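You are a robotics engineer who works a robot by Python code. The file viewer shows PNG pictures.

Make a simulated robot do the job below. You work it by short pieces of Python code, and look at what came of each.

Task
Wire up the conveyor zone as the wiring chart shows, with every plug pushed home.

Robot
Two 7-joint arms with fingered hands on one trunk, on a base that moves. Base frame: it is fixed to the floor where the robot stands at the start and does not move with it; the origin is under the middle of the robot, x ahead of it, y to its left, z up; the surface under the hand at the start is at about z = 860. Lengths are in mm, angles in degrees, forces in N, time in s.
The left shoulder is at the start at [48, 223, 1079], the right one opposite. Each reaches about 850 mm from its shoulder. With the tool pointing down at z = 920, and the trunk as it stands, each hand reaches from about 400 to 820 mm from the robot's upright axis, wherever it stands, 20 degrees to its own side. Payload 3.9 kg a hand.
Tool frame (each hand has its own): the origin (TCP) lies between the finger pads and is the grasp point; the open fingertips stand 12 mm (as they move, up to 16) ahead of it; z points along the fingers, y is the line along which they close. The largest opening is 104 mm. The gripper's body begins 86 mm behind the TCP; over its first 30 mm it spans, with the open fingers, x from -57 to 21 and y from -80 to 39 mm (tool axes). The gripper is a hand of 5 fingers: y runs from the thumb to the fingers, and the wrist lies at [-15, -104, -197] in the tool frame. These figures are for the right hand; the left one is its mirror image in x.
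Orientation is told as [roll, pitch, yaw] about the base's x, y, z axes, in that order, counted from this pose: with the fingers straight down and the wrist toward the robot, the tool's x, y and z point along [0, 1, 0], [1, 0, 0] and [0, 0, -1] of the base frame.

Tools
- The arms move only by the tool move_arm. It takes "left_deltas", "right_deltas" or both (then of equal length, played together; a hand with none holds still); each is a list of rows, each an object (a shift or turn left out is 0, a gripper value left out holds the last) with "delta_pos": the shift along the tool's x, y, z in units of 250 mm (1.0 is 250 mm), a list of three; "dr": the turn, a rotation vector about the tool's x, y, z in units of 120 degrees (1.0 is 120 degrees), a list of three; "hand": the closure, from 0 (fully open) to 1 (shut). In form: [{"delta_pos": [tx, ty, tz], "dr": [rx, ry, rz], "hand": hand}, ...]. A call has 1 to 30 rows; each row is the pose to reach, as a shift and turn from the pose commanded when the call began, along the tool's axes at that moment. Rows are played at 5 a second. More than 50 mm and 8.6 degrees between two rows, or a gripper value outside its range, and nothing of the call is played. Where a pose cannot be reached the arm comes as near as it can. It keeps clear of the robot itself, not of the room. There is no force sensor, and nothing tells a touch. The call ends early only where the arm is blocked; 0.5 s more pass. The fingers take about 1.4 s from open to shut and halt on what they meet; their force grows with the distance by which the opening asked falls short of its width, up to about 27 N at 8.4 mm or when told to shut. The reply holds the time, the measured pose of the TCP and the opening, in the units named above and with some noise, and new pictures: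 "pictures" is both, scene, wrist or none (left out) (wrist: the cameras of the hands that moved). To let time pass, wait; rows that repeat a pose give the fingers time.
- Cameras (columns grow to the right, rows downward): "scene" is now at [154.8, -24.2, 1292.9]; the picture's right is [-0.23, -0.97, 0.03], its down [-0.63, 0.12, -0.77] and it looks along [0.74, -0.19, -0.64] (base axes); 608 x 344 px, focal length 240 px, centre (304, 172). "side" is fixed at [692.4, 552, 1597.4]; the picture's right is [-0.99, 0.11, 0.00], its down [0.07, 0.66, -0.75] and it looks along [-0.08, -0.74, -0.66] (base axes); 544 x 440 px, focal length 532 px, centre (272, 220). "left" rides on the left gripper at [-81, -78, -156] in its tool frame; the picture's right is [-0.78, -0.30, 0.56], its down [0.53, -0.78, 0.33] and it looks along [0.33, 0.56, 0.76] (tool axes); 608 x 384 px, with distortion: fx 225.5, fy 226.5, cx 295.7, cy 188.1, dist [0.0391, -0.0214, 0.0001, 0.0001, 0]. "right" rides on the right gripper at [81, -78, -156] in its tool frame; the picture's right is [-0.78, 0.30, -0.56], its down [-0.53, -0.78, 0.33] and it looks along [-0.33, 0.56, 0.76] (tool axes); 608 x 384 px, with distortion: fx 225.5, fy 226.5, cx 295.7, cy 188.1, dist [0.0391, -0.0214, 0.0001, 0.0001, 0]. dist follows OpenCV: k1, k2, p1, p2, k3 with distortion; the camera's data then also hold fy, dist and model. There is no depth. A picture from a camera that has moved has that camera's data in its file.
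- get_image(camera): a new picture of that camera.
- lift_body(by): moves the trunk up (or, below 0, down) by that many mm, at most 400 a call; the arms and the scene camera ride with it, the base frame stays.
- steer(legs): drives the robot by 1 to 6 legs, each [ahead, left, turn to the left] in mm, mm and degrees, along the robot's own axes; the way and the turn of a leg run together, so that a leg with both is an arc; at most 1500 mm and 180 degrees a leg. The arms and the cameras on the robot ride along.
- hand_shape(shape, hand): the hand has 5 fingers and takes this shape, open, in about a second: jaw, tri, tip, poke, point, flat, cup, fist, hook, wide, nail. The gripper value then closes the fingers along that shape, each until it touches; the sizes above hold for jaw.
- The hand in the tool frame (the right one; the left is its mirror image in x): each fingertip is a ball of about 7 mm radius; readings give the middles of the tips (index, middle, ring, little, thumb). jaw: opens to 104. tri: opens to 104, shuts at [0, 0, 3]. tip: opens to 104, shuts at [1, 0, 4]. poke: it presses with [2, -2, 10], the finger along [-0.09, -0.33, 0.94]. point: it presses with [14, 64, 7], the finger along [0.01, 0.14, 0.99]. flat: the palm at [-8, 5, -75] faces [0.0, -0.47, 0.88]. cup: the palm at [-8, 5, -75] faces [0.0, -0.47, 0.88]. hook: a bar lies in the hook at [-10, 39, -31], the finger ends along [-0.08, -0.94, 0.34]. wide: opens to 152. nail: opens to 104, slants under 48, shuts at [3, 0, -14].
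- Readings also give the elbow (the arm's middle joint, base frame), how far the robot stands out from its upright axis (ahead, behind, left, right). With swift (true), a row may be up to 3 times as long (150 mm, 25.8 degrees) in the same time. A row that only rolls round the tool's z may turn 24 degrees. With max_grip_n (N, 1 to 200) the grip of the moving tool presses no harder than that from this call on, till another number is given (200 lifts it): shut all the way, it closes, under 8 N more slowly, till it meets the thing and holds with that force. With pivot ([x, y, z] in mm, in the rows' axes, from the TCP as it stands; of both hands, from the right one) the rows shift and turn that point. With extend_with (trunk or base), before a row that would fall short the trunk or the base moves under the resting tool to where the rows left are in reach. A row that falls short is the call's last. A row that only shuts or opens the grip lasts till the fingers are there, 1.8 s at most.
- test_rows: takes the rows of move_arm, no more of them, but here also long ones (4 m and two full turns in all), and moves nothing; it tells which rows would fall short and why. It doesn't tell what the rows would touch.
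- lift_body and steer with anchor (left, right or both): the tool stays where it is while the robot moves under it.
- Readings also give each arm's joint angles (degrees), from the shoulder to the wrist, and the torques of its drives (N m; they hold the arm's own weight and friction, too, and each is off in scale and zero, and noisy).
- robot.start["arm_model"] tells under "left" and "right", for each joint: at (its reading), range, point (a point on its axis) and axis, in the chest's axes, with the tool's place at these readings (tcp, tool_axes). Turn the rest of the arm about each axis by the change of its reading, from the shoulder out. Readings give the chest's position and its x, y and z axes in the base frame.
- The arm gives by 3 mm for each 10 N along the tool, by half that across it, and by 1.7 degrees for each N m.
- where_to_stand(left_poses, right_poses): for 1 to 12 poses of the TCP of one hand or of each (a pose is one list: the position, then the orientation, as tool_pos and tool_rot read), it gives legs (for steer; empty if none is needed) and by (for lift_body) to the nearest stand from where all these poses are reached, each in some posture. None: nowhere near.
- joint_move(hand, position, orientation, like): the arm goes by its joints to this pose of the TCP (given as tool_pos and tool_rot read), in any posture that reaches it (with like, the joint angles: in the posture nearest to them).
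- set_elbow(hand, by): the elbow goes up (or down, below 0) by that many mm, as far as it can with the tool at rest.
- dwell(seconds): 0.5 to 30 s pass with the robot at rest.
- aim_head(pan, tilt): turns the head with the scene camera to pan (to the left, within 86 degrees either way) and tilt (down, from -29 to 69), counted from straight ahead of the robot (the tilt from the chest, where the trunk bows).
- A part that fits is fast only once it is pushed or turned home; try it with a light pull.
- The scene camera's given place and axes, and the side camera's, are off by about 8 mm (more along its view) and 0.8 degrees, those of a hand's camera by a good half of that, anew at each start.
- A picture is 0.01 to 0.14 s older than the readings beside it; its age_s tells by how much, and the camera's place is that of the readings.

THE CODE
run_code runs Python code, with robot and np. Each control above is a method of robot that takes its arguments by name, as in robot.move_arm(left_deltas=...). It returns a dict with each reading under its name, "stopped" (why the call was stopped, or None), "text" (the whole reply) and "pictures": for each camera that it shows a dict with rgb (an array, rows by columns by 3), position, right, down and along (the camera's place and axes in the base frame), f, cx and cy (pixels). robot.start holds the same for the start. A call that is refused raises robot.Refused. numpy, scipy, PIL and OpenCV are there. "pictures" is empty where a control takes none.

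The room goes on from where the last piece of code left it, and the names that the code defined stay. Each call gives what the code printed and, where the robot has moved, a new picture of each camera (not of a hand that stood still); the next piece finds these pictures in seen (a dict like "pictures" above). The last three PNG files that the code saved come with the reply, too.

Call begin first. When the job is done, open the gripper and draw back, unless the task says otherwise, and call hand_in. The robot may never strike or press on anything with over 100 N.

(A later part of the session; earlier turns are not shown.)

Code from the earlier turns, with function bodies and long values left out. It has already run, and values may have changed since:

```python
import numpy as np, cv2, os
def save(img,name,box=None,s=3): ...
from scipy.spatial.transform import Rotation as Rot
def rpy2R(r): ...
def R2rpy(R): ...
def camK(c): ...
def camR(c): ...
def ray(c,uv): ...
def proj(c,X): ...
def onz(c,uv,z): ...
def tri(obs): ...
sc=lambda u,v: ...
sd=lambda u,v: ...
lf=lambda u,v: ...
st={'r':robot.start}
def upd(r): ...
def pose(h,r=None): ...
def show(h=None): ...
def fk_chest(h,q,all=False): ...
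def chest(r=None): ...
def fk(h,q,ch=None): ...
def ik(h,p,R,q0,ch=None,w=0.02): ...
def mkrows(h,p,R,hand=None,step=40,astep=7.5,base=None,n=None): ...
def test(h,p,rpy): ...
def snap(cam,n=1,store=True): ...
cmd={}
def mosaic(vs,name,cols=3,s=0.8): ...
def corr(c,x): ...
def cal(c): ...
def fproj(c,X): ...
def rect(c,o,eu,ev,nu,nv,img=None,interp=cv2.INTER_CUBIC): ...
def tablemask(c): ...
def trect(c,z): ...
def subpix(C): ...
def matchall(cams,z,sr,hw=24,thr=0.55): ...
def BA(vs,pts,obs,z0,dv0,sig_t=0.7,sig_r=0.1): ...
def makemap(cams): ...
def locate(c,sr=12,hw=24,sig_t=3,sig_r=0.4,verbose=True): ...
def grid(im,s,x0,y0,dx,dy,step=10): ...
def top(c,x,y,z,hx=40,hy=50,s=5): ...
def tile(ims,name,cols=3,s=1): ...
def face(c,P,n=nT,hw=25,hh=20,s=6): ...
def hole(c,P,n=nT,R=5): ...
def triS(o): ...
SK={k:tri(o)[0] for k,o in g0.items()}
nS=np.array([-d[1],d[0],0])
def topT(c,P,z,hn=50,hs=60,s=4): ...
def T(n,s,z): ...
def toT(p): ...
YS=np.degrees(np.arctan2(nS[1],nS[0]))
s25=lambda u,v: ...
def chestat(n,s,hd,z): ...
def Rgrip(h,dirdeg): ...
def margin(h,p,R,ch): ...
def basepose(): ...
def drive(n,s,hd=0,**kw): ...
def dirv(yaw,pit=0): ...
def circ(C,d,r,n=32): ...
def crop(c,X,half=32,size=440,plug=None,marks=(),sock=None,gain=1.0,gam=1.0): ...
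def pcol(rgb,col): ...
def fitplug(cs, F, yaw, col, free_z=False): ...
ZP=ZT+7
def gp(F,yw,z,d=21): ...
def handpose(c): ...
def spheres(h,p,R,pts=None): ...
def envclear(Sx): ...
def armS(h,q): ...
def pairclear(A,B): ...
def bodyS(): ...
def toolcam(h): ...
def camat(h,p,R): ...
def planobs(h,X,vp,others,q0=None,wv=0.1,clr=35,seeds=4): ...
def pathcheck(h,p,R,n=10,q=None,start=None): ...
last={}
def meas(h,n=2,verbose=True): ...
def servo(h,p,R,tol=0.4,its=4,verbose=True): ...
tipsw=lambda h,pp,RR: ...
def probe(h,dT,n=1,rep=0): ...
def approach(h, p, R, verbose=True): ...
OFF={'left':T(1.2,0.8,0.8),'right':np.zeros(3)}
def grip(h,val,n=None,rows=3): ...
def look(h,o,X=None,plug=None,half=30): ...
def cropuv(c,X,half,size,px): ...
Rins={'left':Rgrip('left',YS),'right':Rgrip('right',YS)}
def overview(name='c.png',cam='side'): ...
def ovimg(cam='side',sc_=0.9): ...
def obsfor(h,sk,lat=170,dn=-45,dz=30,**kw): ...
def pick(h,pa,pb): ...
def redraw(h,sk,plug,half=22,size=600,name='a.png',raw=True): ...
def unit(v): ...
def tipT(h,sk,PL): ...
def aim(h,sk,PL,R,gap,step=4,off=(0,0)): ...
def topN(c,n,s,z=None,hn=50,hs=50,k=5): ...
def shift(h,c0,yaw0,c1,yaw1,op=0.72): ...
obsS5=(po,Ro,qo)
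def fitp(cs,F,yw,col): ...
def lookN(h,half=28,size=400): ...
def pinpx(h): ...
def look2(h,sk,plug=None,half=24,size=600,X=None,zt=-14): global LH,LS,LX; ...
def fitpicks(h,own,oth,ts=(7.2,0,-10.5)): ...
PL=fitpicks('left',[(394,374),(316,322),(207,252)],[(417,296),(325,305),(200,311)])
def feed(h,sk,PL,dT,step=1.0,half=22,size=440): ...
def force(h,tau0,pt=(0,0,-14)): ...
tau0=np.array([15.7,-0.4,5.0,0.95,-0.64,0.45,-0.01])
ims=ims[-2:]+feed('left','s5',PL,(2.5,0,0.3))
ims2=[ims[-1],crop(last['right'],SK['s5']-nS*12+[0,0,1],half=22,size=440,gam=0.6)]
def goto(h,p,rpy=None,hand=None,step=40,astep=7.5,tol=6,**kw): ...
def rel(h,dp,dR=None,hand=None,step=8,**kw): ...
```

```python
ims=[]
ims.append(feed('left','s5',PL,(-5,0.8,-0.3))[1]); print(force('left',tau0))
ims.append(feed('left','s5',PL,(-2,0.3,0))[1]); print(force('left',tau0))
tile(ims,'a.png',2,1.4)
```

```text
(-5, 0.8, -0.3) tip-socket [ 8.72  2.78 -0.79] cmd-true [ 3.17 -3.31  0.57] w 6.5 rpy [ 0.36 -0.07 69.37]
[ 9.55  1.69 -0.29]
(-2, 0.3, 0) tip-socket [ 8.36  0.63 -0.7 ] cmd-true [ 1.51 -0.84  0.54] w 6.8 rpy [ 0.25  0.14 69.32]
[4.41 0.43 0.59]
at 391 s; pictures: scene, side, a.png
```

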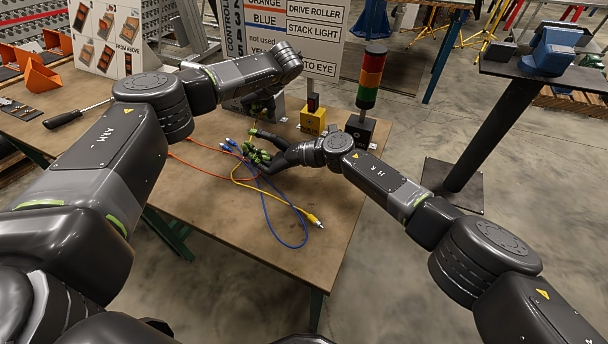

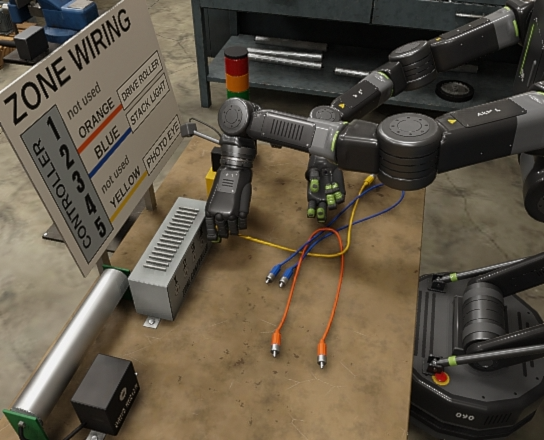

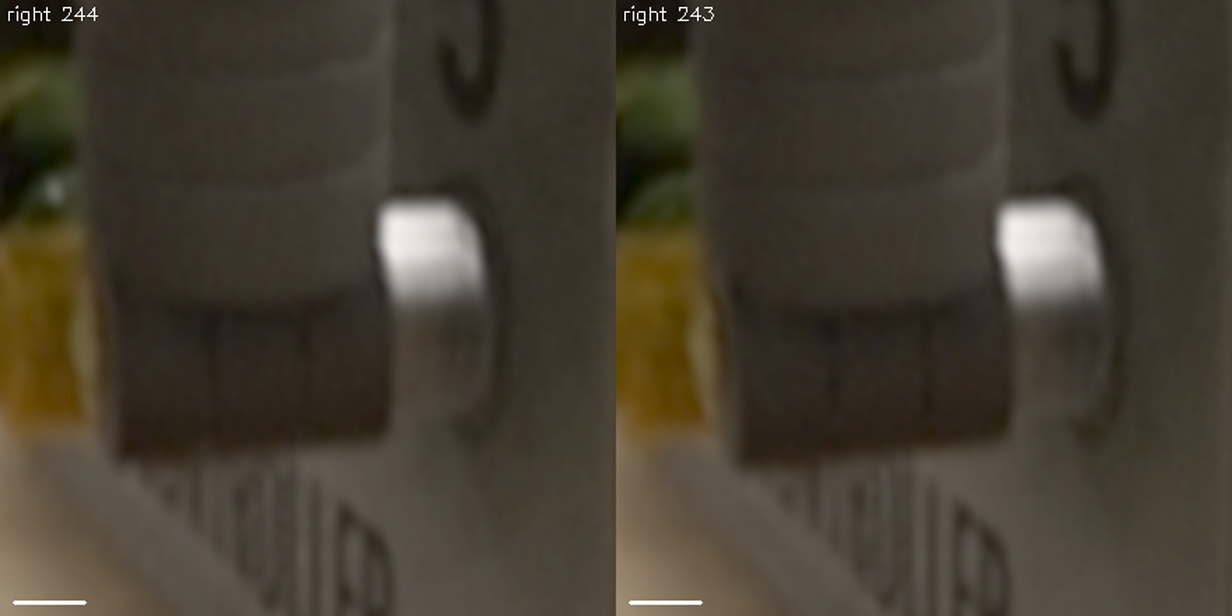

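```python
ims=[feed('left','s5',PL,(-3.5,0,0))[1]]; print(force('left',tau0))
rel('left',T(1.5,0,0)); grip('left',0.75,rows=3)
rel('left',T(-12,0,0),step=4); rel('left',T(-15,0,50),step=12)
upd(robot.dwell(seconds=1)); a_=locate(snap('left',3),sr=8); co=locate(snap('right',4),sr=8); cs=cal(snap('side',4))
ims.append(crop(co,SK['s5']-nS*12+[0,0,1],half=22,size=440,gam=0.6))
ims+=[crop(c,SK['s5']-nS*15,half=26,size=440,gam=0.6,plug=(SK['s5'],nS)) for c in (co,a_,cs)]
tile(ims,'a.png',3,1.2)
```

```text
(-3.5, 0, 0) tip-socket [ 5.11 -0.93 -0.32] cmd-true [1.25 0.62 0.18] w 7.2 rpy [ 0.23 -0.09 69.25]
[-2.51  2.58  1.59]
left width 26.5 [[-1.2, 20.2, -13.8], [8.4, -4.0, -48.3], [-3.1, -20.5, -14.6]]
locate left 50 med 0.05 rot [ 0.09 -0.01 -0.04] t [-0.    1.07 -1.23]
locate right 90 med 0.19 rot [0.03 0.16 0.29] t [0.47 1.76 0.31]
at 398 s; pictures: scene, left, side, a.png
```

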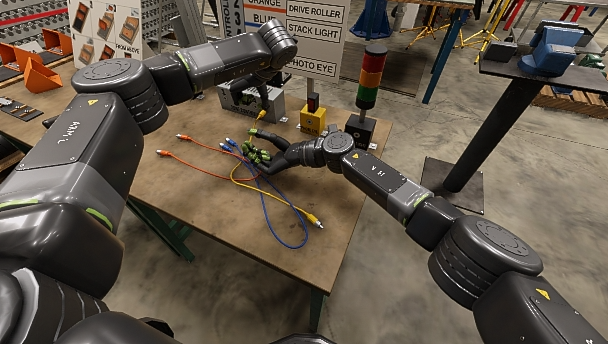

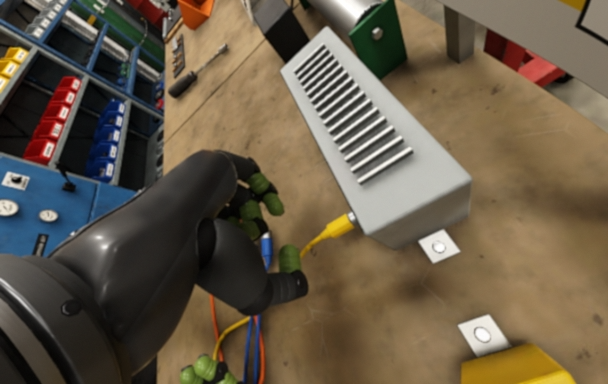

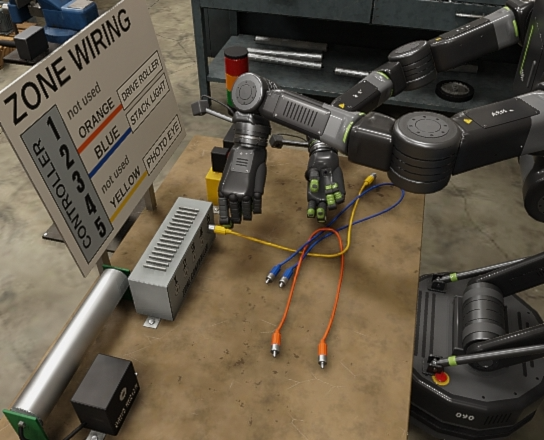

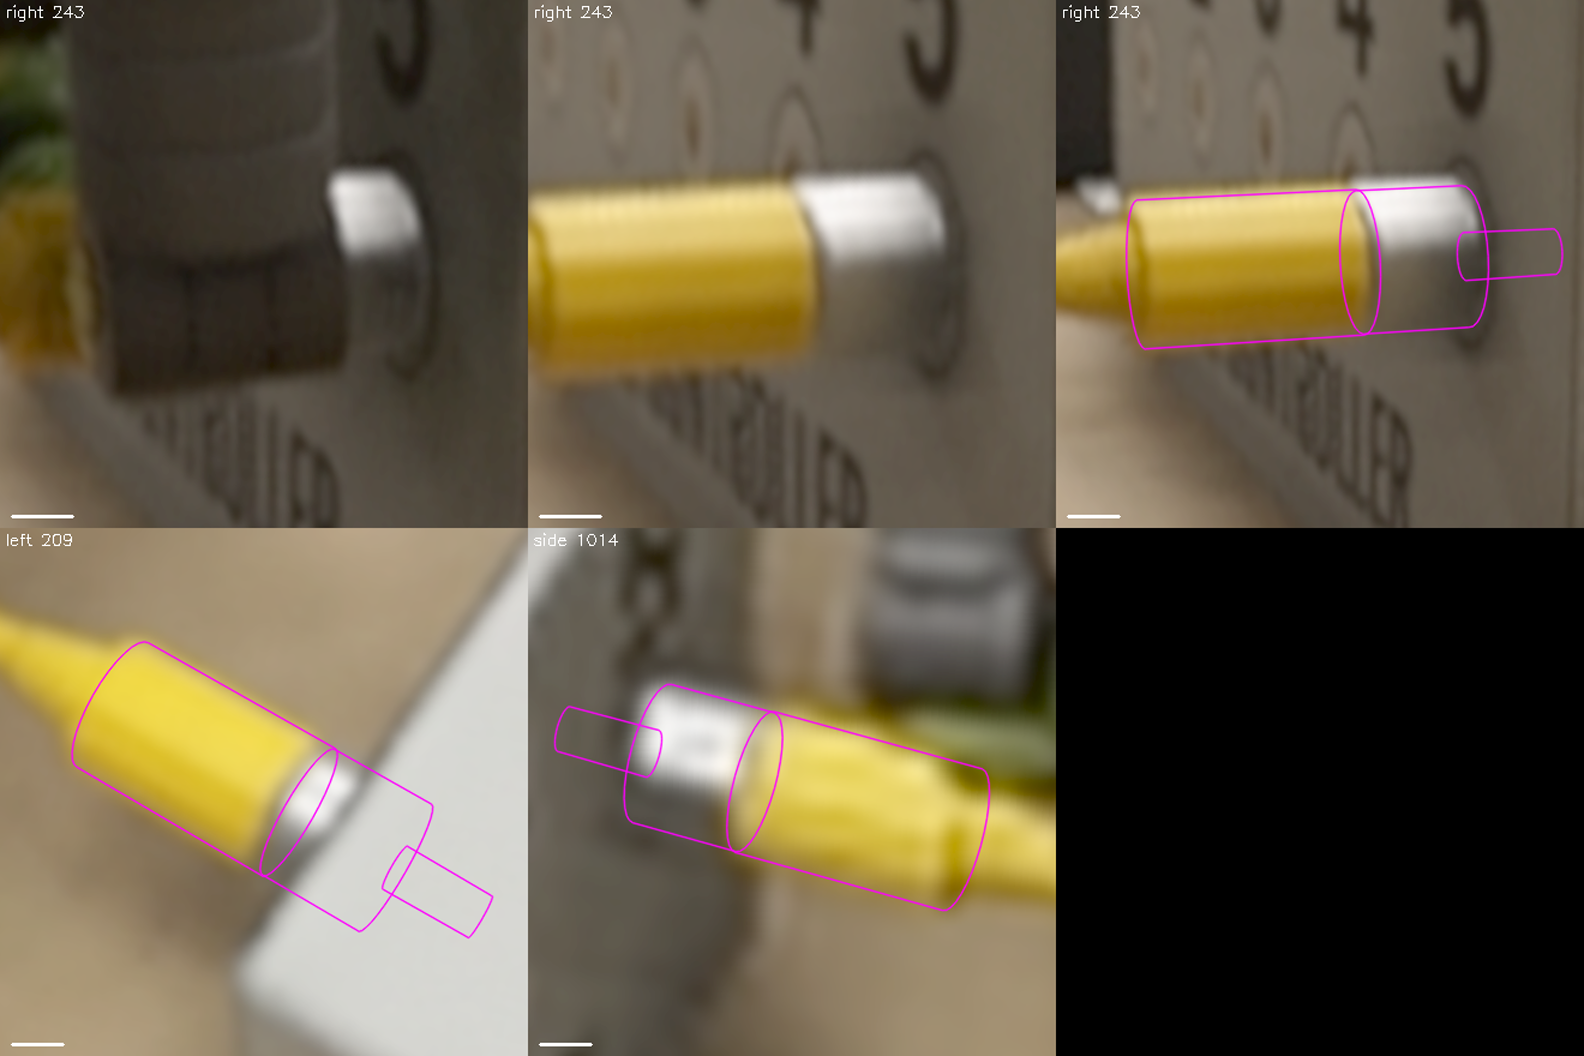

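```python
goto('right',obsS5[0]+T(-60,-330,60),obsS5[1])
goto('left',T(620,20,1020),Rgrip('left',YS-40))
pathcheck('left',T(520,-200,990),Rgrip('left',YS-100))
goto('left',T(520,-200,990),Rgrip('left',YS-100))
pp,RR=meas('left',3); cs=cal(snap('side',3)); cc=locate(snap('scene',3)); show()
tile([topN(c,490,-190,hn=110,hs=120,k=2) for c in (last['left'],cs,cc)],'a.png',3,1.1)
```

```text
path ikerr 0.0 env [134. 136. 135. 136. 133. 130. 127. 124. 121. 118.] arm [247. 222. 199. 179. 162. 148. 137. 130. 126. 102.] q [  96.   56.  -85.  135. -118.   81. -110.]
locate left 15 med 0.07 rot [-0.05 -0.08  0.03] t [ 0.82 -0.01 -0.1 ]
locate scene 168 med 0.06 rot [-0.02 -0.09  0.  ] t [-0.57  0.28 -0.58]
left [417.3, -366.5, 990.5] [-0.2, 0.3, -30.8] w 26.4 q [96.4, 57.4, -85.5, 134.9, -117.8, 80.1, -110.1] elb [360.7, 1.7, 1167.0]
right [357.2, -493.6, 1021.4] [-161.7, 65.7, 96.1] w 30.8 q [71.8, 46.5, -82.6, 106.5, -32.5, 43.2, -73.1] elb [57.0, -882.0, 1066.4]
at 406 s; pictures: scene, right, left, side, a.png
```

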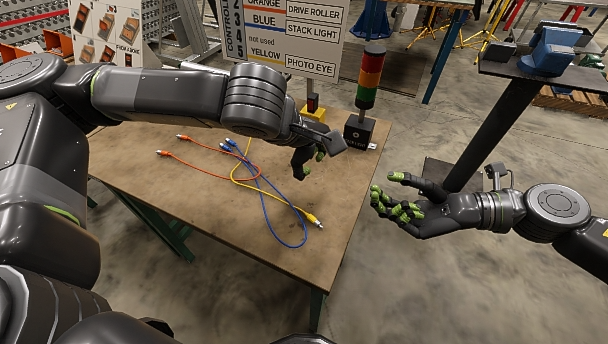

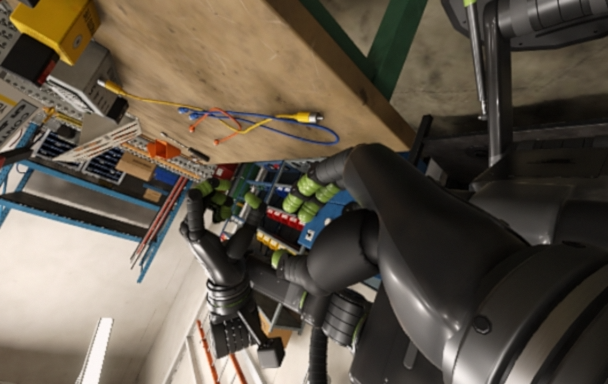

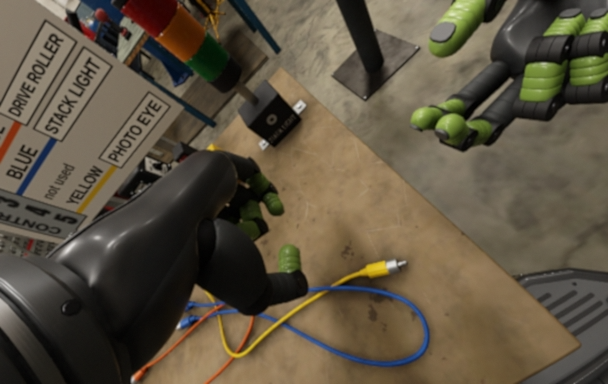

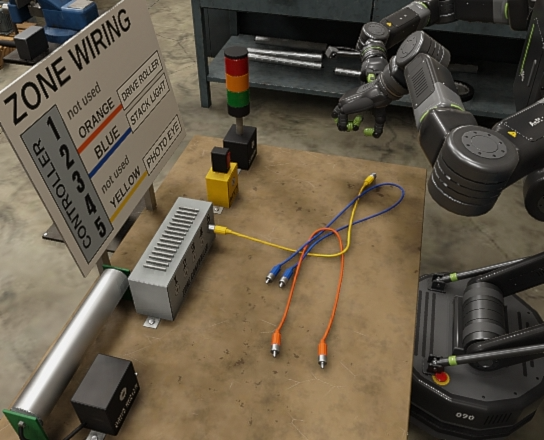

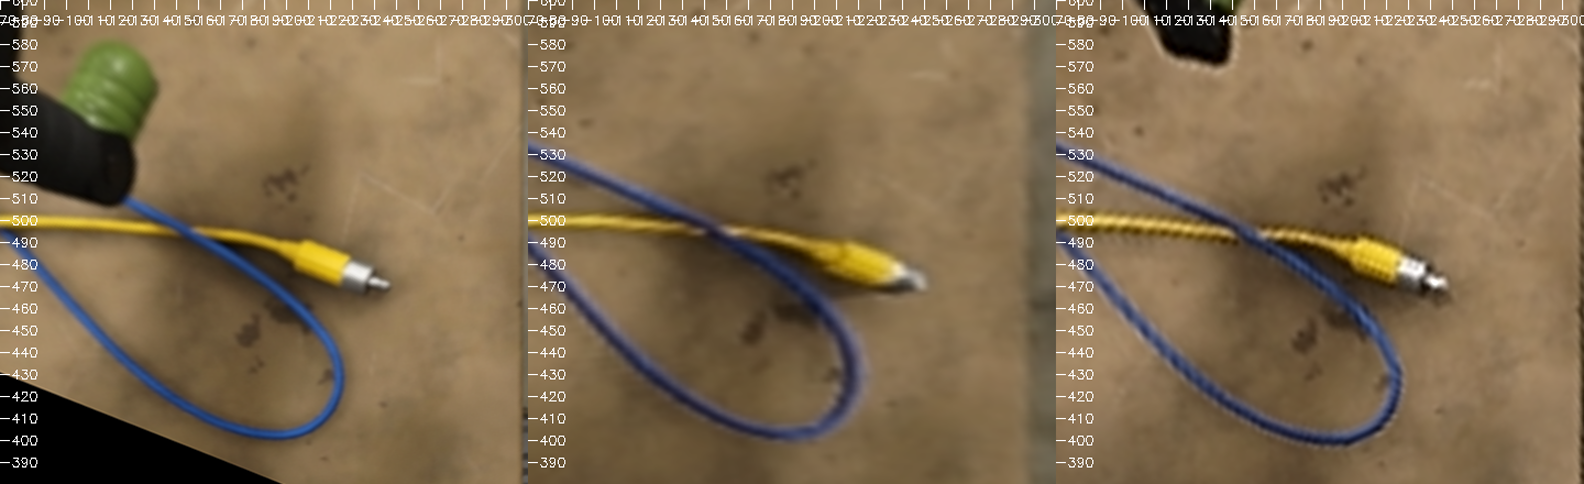

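```python
F,yw=fitp([last['left']],T(473,-238,ZP),YS-107,'y'); print(toT(F),yw-YS)
r=upd(robot.hand_shape(shape='tri',hand='left')); grip('left',0.76,200,2)
goto('right',cmd['right'][0]+T(0,-70,0))
c0=toT(gp(F,yw,0,20))[:2]
pathcheck('left',T(*c0,873),Rgrip('left',yw)); print(test('left',T(*c0,873),Rgrip('left',yw)))
```

```text
[ 473.59 -236.92  867.8 ] -108.47377129997125
left width 24.8 [[-8.0, 19.0, 4.2], [9.3, 19.8, 4.3], [-0.4, -20.1, 3.0]]
path ikerr 0.0 env [105.  94.  82.  70.  59.  47.  36.  24.  13.   1.] arm [161. 156. 152. 148. 146. 144. 143. 143. 144. 145.] q [  80.   57.  -96.  139. -143.   71. -107.]
every row is in reach
left fingertips at the last pose, as now bent (base frame): [[383.0, -390.0, 869.0], [396.0, -376.0, 869.0], [384.0, -347.0, 928.0], [390.0, -338.0, 935.0], [359.0, -358.0, 870.0]]
at 409 s; pictures: scene, right, side
```

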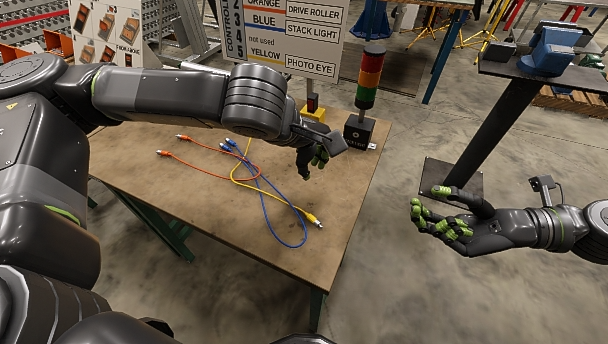

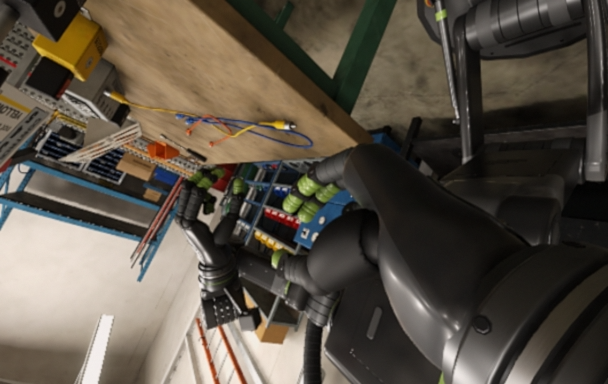

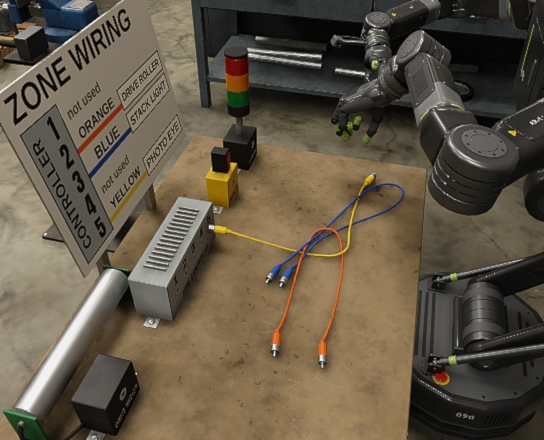

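```python
OFF['left']=T(0,0.5,0.5)
R_=Rgrip('left',yw); side_=R_[:,1]
goto('left',gp(F,yw,915,18)+side_*1.5,R_,hand=0.8); approach('left',gp(F,yw,886,18)+side_*1.5,R_); approach('left',gp(F,yw,872.5,18)+side_*1.5,R_)
grip('left',1,4,4); rel('left',[0,0,6],step=3); pp,RR=meas('left',2,False); im0=crop(last['left'],pp,half=50,size=423)
goto('left',T(560,-190,879),Rgrip('left',YS-70),step=8,astep=4); print(st['r']['left_width'])
tile([np.hstack([im0,ovimg()])],'a.png',1)
```

```text
locate: few left 1
  at errT [-1.52  1.17 -0.4 ] rot [ 0.36 -0.03 -0.22]
locate: few left 1
  at errT [-1.7  1.1 -0.5] rot [ 0.36 -0.03 -0.22]
left width 7.1 [[-9.5, 10.3, 4.4], [8.5, 11.2, 4.2], [-0.3, -14.9, 4.6]]
locate: few left 1
7.2
at 419 s; pictures: scene, left, side, a.png
```

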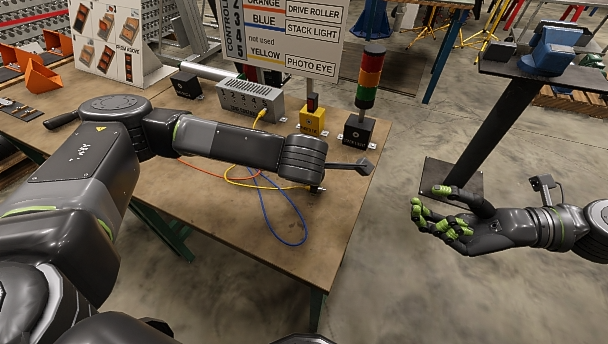

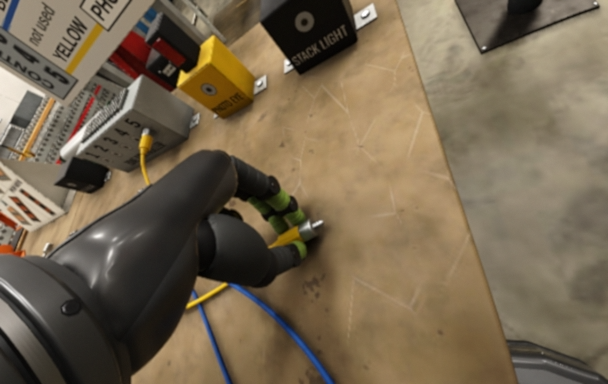

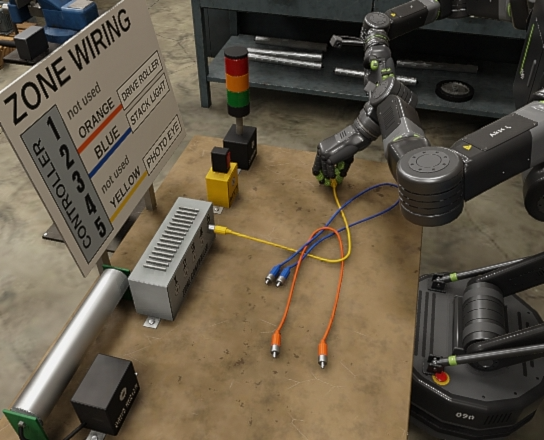

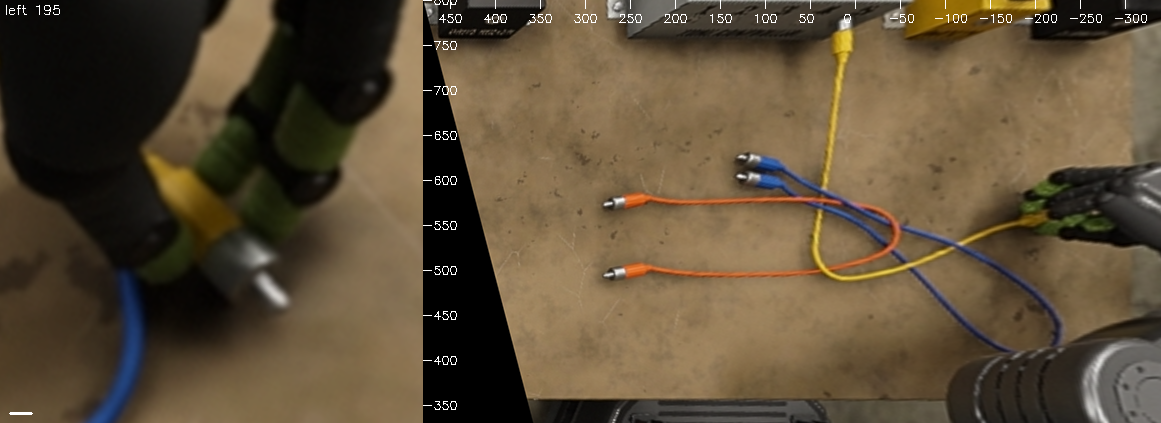

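```python
goto('left',T(615,-160,879),Rgrip('left',YS-50),step=8,astep=4)
goto('left',T(660,-115,879),Rgrip('left',YS-28),step=8,astep=4); goto('left',T(660,-115,873.5),step=3); upd(robot.dwell(seconds=0.5))
grip('left',0.72,rows=3); rel('left',[0,0,45],step=12)
r=upd(robot.hand_shape(shape='nail',hand='left')); grip('left',0.75,200,3)
pp,RR=meas('left',3); cl=last['left']; cs=cal(snap('side',3)); cc=locate(snap('scene',3))
F,yw=fitp([cl],T(676,-123,ZP),YS-28,'y'); print(toT(F),yw-YS)
tile([crop(c,F-15*dirv(yw),half=35,size=423,plug=(F,dirv(yw))) for c in (cl,cs)],'a.png',2); tile([ovimg()],'b.png',1)
```

```text
left width 30.5 [[-9.1, 21.9, 3.6], [8.0, 20.8, 4.0], [-0.5, -23.8, 3.3]]
left width 25.0 [[-1.7, 20.0, -13.8], [8.7, -4.4, -47.0], [-1.6, -21.2, -14.8]]
locate left 86 med 0.13 rot [ 0.11 -0.02 -0.01] t [1.37 0.11 0.71]
locate scene 122 med 0.07 rot [-0.05 -0.1  -0.02] t [-0.8   0.67 -0.58]
[ 675.06 -125.17  867.8 ] -29.81314710472701
at 432 s; pictures: scene, left, side, a.png, b.png
```

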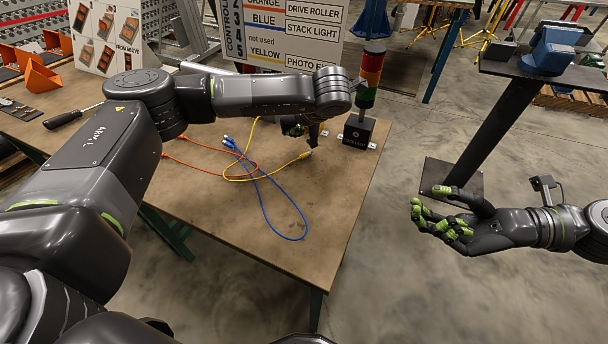

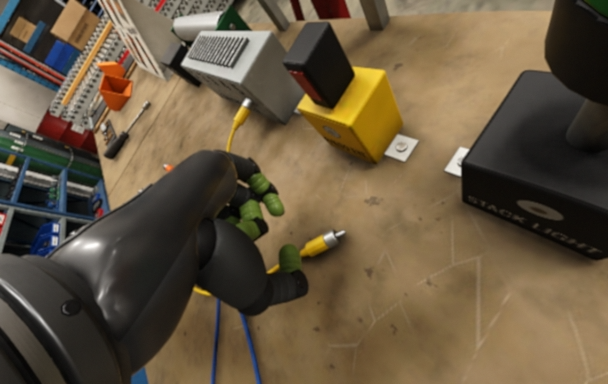

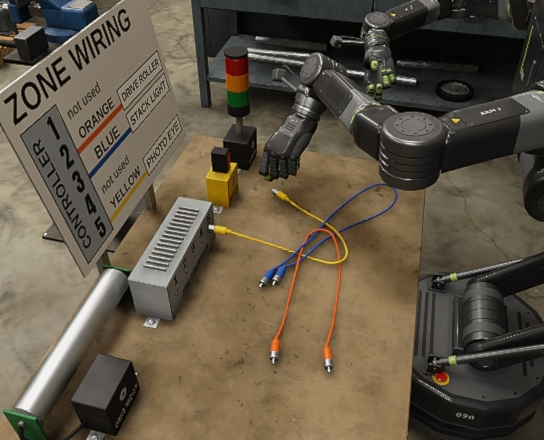

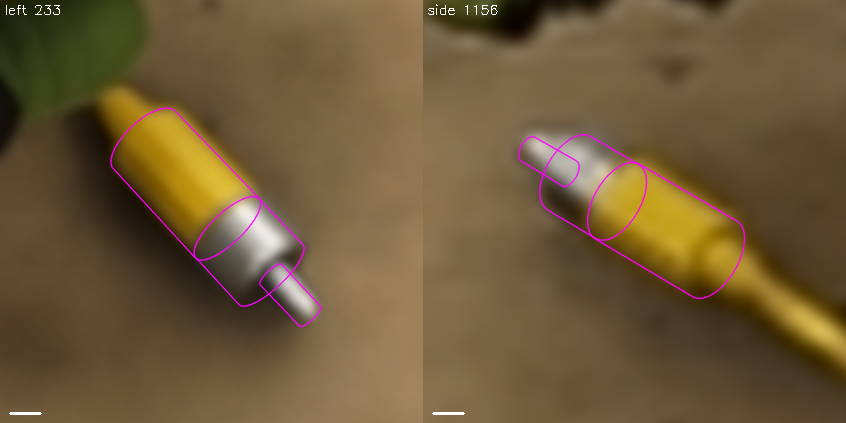

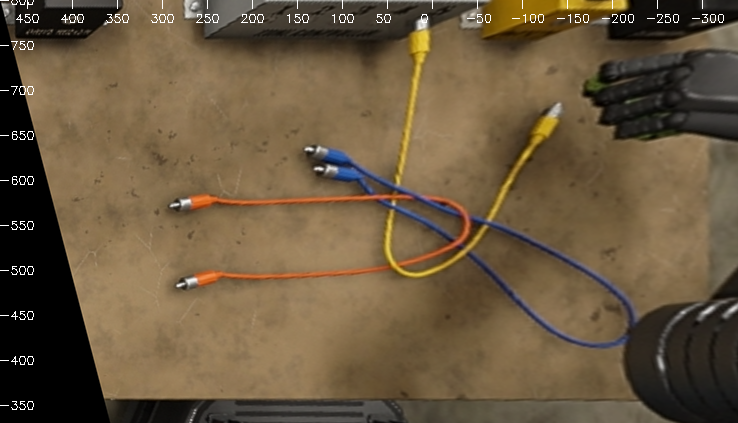

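```python
def nailpick(h,F,yw,d=25.5,zc=853.5):
    R_=Rgrip(h,yw)
    goto(h,gp(F,yw,900,d)-OFF[h],R_,step=15)
    pp,RR=approach(h,gp(F,yw,872,d),R_); e=toT(pp-gp(F,yw,872,d))
    approach(h,gp(F,yw,zc,d)-T(e[0],e[1],0)*0.5,R_)
    grip(h,1,5,4); rel(h,[0,0,14],step=8); grip(h,1,14,2); pp,RR=meas(h,2,False)
    return crop(last[h],pp+RR@np.array([10*(1 if h=='right' else -1),0,-14]),half=28,size=423,gam=0.75)
im=nailpick('left',F,yw); tile([im],'a.png',1)
def Rroll(h,a): return Rot.from_rotvec(nS*np.radians(a)*(1 if h=='right' else -1)).as_matrix()@Rins[h]
def tcpfor(h,sk,R,gap,PL=None):
    PL=PL or (np.array([26.*(1 if h=='right' else -1),0,-14]),np.array([1. if h=='right' else -1.,0,0]))
    return SK[sk]-nS*gap-R@(PL[0]+9.5*PL[1])
def obsfor(h,sk,R,lat=170,dn=-45,dz=30,**kw):
    o='left' if h=='right' else 'right'; sg=1 if h=='right' else -1
    q0=st['r'][h+'_joint angles']; Os=[]
    for g,z in ((30,0),(-10,0),(15,60)):
        q,e=ik(h,tcpfor(h,sk,R,g)+[0,0,z],R,q0); Os.append(armS(h,q)); print('insert q',q.round(0),round(e,1),'env',envclear(Os[-1]).round(0)[:12])
    return planobs(o,SK[sk]-nS*12,SK[sk]+T(dn,sg*lat,dz),np.vstack(Os),**kw)
Rk=Rroll('left',20)
pathcheck('left',tcpfor('left','pe',Rk,22),Rk)
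po,Ro,qo=obsfor('left','pe',Rk,clr=30,seeds=6,q0=obsS5[2])
```

```text
at errT [-2.82  3.09 -1.47] rot [ 0.53  0.41 -0.1 ]
  at errT [-1.1   0.12  0.33] rot [ 0.51  0.38 -0.04]
left width 10.2 [[-4.2, 11.3, -13.8], [8.8, -4.2, -49.6], [-3.0, -14.1, -15.0]]
left width 8.1 [[-3.0, 10.1, -14.2], [9.3, -3.2, -58.2], [-2.5, -13.4, -16.3]]
path ikerr 0.0 env [-3.  0.  3.  6.  9. 13. 16. 19. 22. 25.] arm [174. 185. 197. 209. 221. 234. 246. 259. 272. 285.] q [  84.   35.  -80.   69. -113.  101.  -58.]
insert q [  84.   36.  -80.   72. -113.  102.  -56.] 0.0 env [25. 27. 48. 52. 43. 44. 55. 73. 71. 56. 59. 76.]
insert q [  85.   29.  -80.   57. -115.   99.  -64.] 0.0 env [12.  4.  8. 17.  3.  4. 23. 49. 46. 26. 55. 51.]
insert q [  90.   34.  -78.   67. -112.  107.  -60.] 0.0 env [39. 33. 36. 48. 44. 53. 87. 82. 70. 51. 82. 75.]
obs q [ 70.   1. -84.  59. -33.  45. -77.] tcpT [ 587. -106.  960.] rpy [-155.   63.  102.] camT [ 695. -264.  948.] dist 190.0 px [89. 71.] env 30.0 arm 40.0 cost 2.5
at 439 s; pictures: scene, left, side, a.png
```

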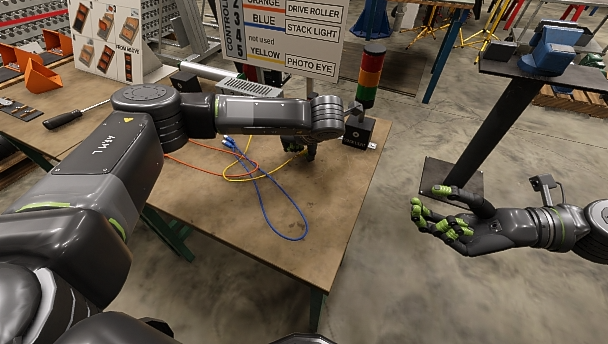

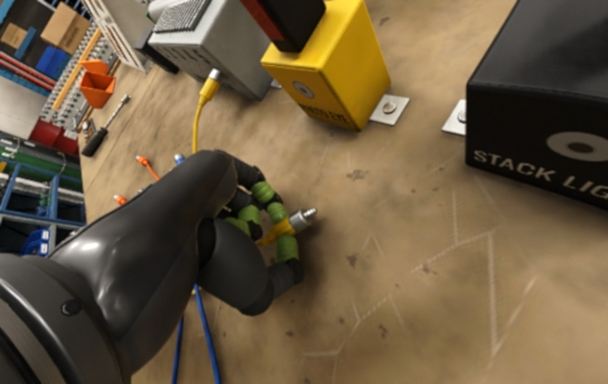

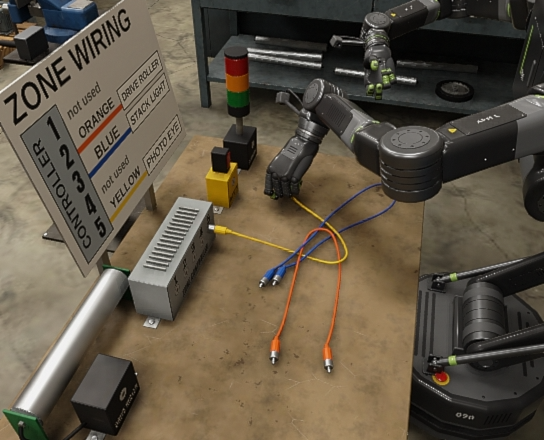

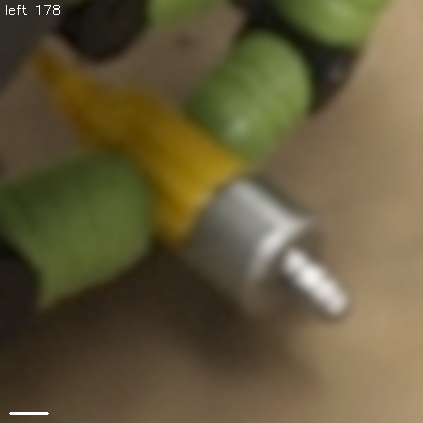

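```python
rel('left',[0,0,20],step=8)
goto('left',tcpfor('left','pe',Rk,22),Rk,step=10,astep=4)
pathcheck('right',po,Ro)
goto('right',po,Ro,step=25)
tile(look2('left','pe'),'a.png',2)
```

```text
path ikerr 0.0 env [125. 104.  88.  72.  60.  54.  48.  42.  36.  30.] arm [256. 230. 205. 182. 159. 133. 110.  88.  64.  44.] q [ 69.   1. -84.  59. -34.  45. -77.]
locate left 130 med 0.15 rot [-0.01 -0.06  0.03] t [ 0.34  1.09 -0.38]
locate right 33 med 0.15 rot [-0.11  0.08  0.4 ] t [1.84 1.75 1.5 ]
tcp-socket T [-58.25  -2.21 -14.07] rpy [ 0.24 19.69 69.61] cmd-true [ 0.75 -2.58  0.91]
at 447 s; pictures: scene, right, left, side, a.png
```

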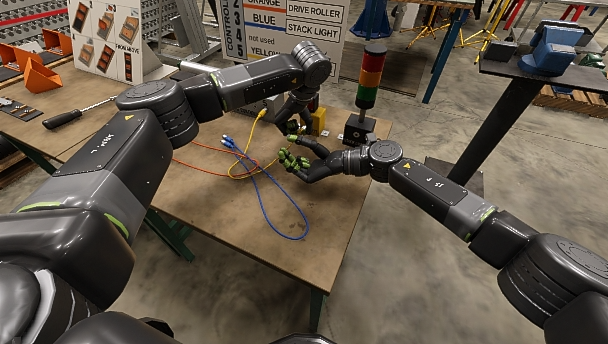

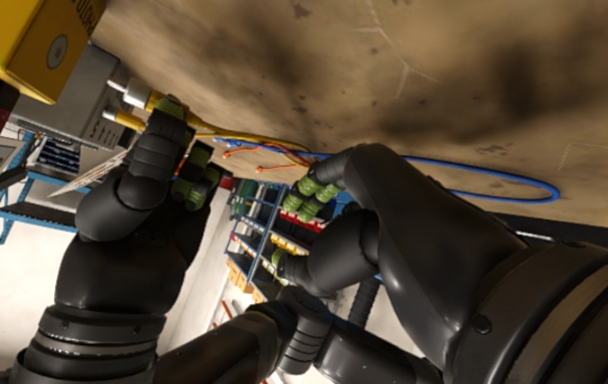

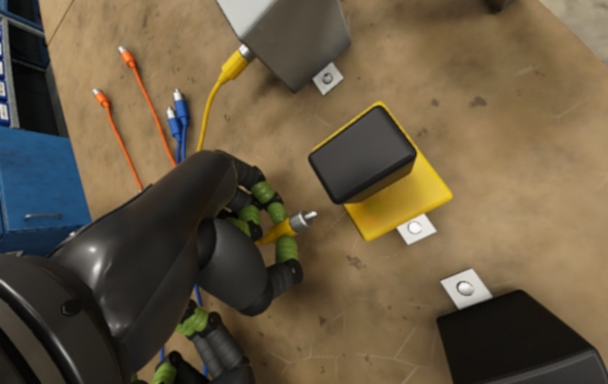

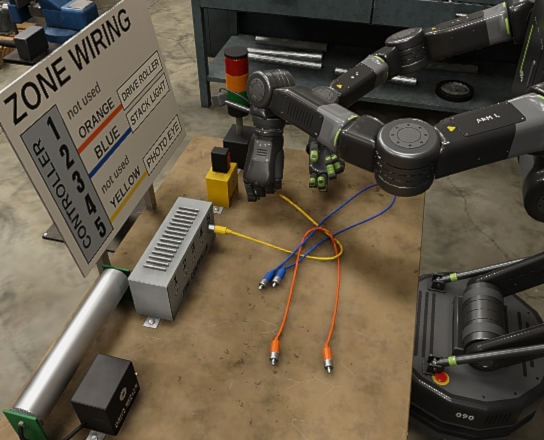

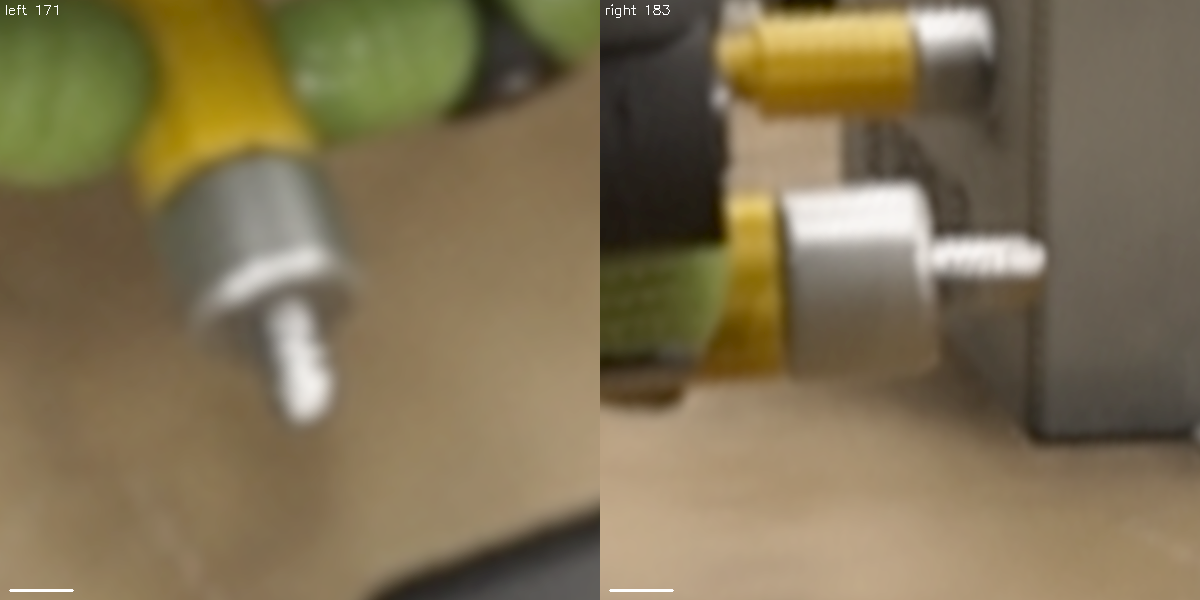

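```python
PL=fitpicks('left',[(305,394),(274,304),(235,191)],[(415,273),(325,279),(181,287)])
t=tipT('left','pe',PL); print(t)
redraw('left','pe',PL,raw=False,size=440,name='b.png')
tau0=np.array(st['r']['left_joint torques'])
ims=feed('left','pe',PL,(-t[0]-3.5,-t[1]+0.5,-t[2]-0.3),step=3); 
ims.append(crop(last['right'],SK['pe']-nS*8,half=18,size=440,gam=0.6,sock=SK['pe']))
tile(ims,'a.png',3,1.2); print(force('left',tau0))
```

```text
F [-25.22  -3.19 -15.35] d [-1.   -0.06 -0.01] res 1.01 dirT [ 1.   -0.05  0.03]
[-23.48  -0.58   1.61]
(np.float64(19.982746527832166), np.float64(1.0789213470138432), np.float64(-1.9088621194792268)) tip-socket [-5.94  0.18 -1.5 ] cmd-true [ 3.2  -2.32  2.13] w 7.6 rpy [ 0.22 19.64 69.51]
[ 0.41 -0.23  0.5 ]
at 454 s; pictures: scene, left, side, b.png, a.png
```

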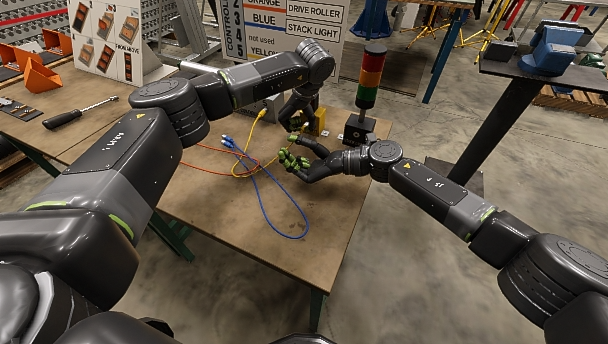

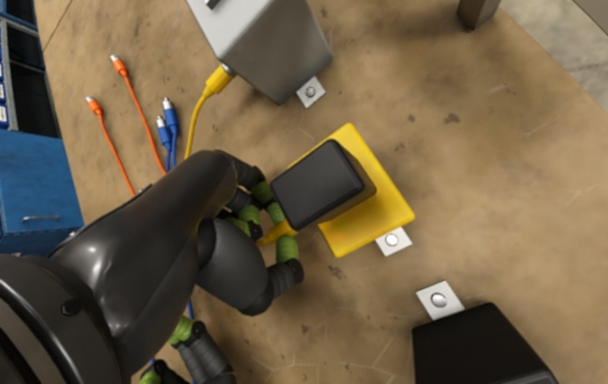

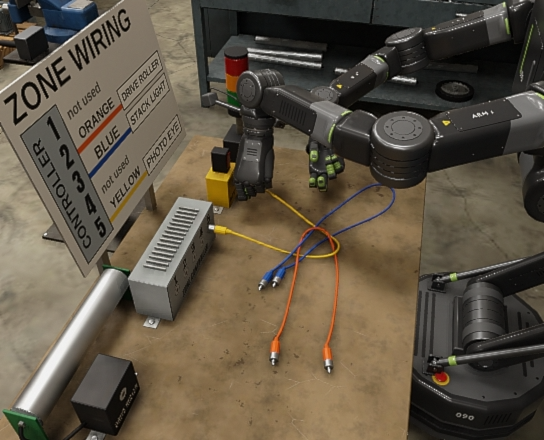

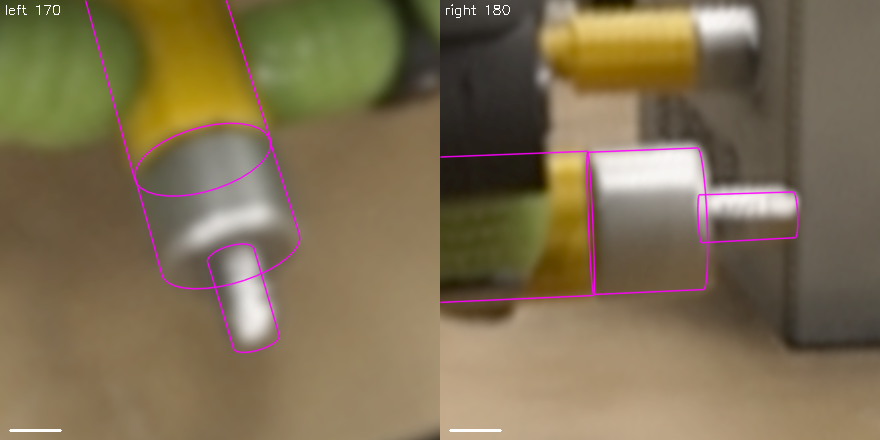

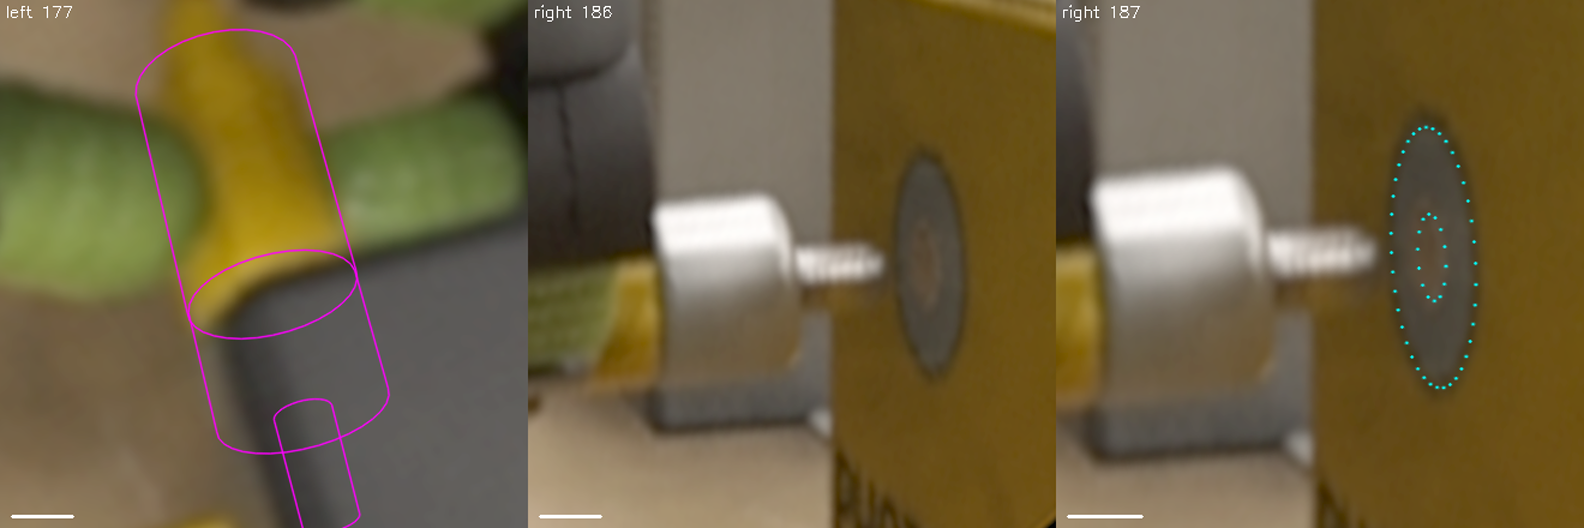

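```python
ims=feed('left','pe',PL,(4,0,0.3)); print(force('left',tau0))
ims+=feed('left','pe',PL,(4.5,0,0)); print(force('left',tau0))
tile(ims,'a.png',2,1.1)
```

```text
(4, 0, 0.3) tip-socket [-1.69  0.43  0.55] cmd-true [ 2.97 -2.67  0.31] w 7.6 rpy [ 0.34 19.64 69.39]
[1.6  0.04 0.57]
(4.5, 0, 0) tip-socket [ 3.87 -2.12 -1.67] cmd-true [ 1.87 -0.01  2.62] w 7.6 rpy [ 0.18 19.59 69.54]
[ 6.44 -0.37  0.68]
at 465 s; pictures: scene, left, side, a.png
```

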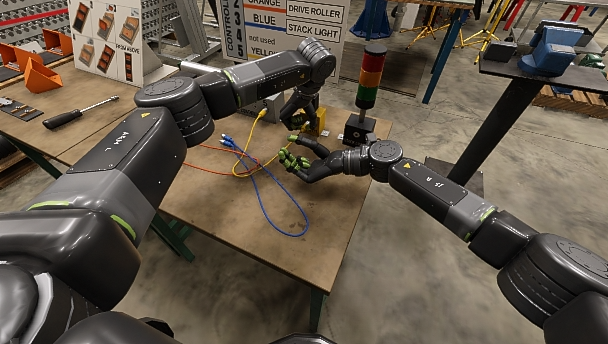

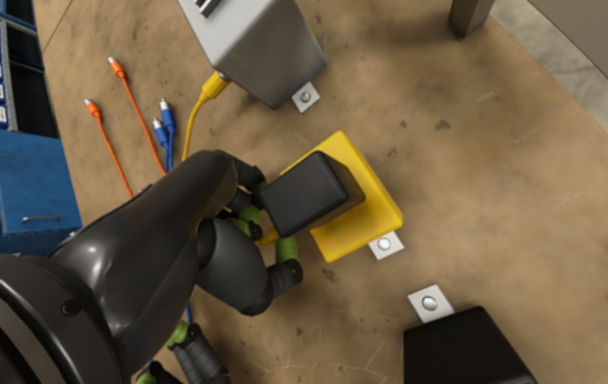

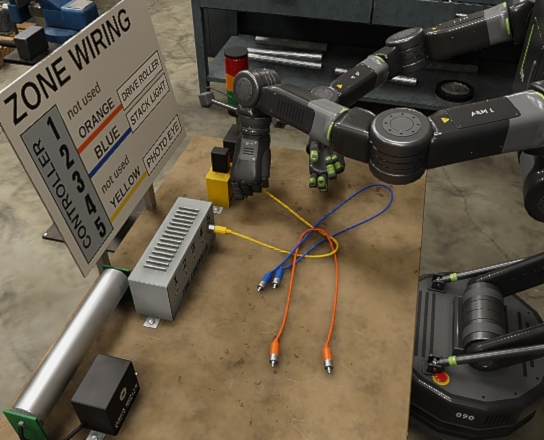

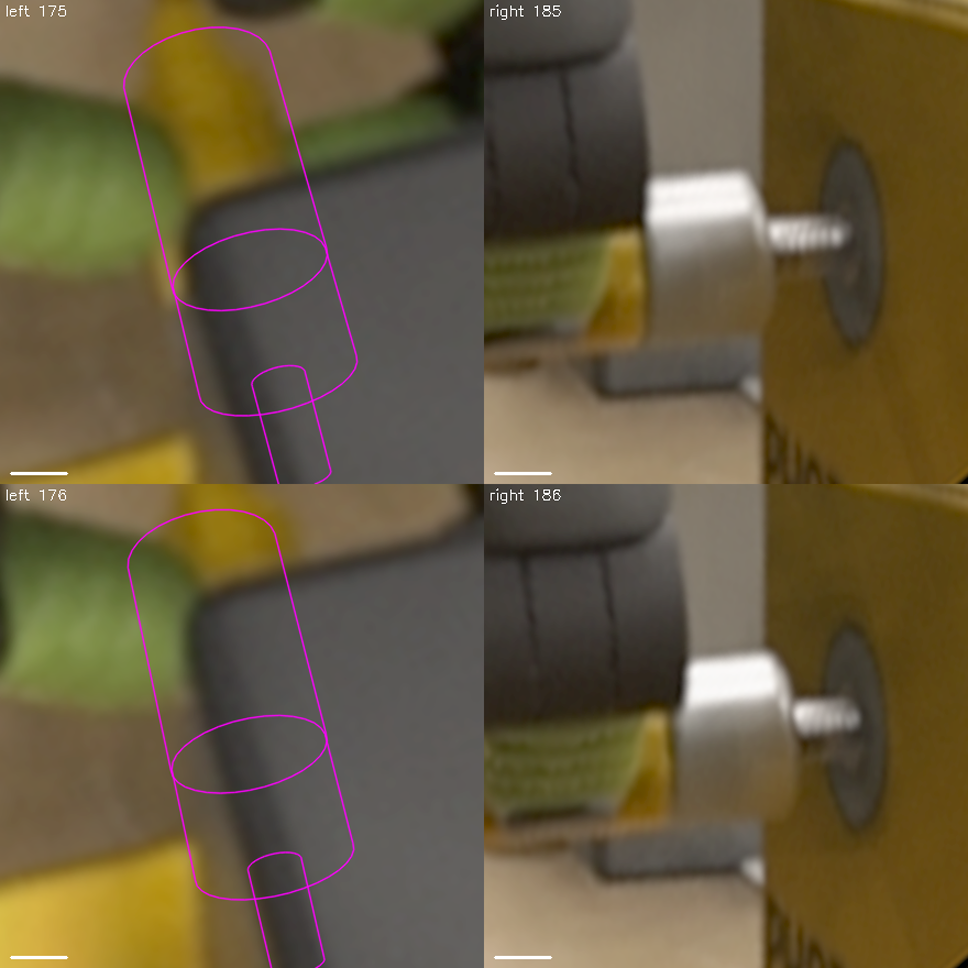

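```python
grip('left',1,200,2); ims=[]
for k in range(4):
    ims.append(feed('left','pe',PL,(3.2,0.3 if k==0 else 0,0.3))[1]); f_=force('left',tau0); print(f_)
    if f_[0]>18: break
tile(ims,'a.png',2,1.1)
```

```text
left width 7.2 [[-4.2, 9.1, -13.2], [9.3, -3.2, -58.2], [-2.3, -12.4, -15.0]]
(3.2, 0.3, 0.3) tip-socket [4.23 2.44 0.17] cmd-true [ 4.72 -4.2   1.04] w 7.1 rpy [ 0.25 19.62 69.67]
[10.69 -1.26  0.75]
(3.2, 0, 0.3) tip-socket [ 4.66  3.24 -1.3 ] cmd-true [ 7.51 -5.02  2.79] w 6.8 rpy [ 0.3  19.53 69.68]
[16.4  -1.24  0.71]
(3.2, 0, 0.3) tip-socket [ 6.48  2.55 -0.25] cmd-true [ 8.9  -4.19  1.99] w 6.1 rpy [ 0.39 19.5  69.98]
[19.47 -2.5   1.66]
at 471 s; pictures: scene, left, side, a.png
```

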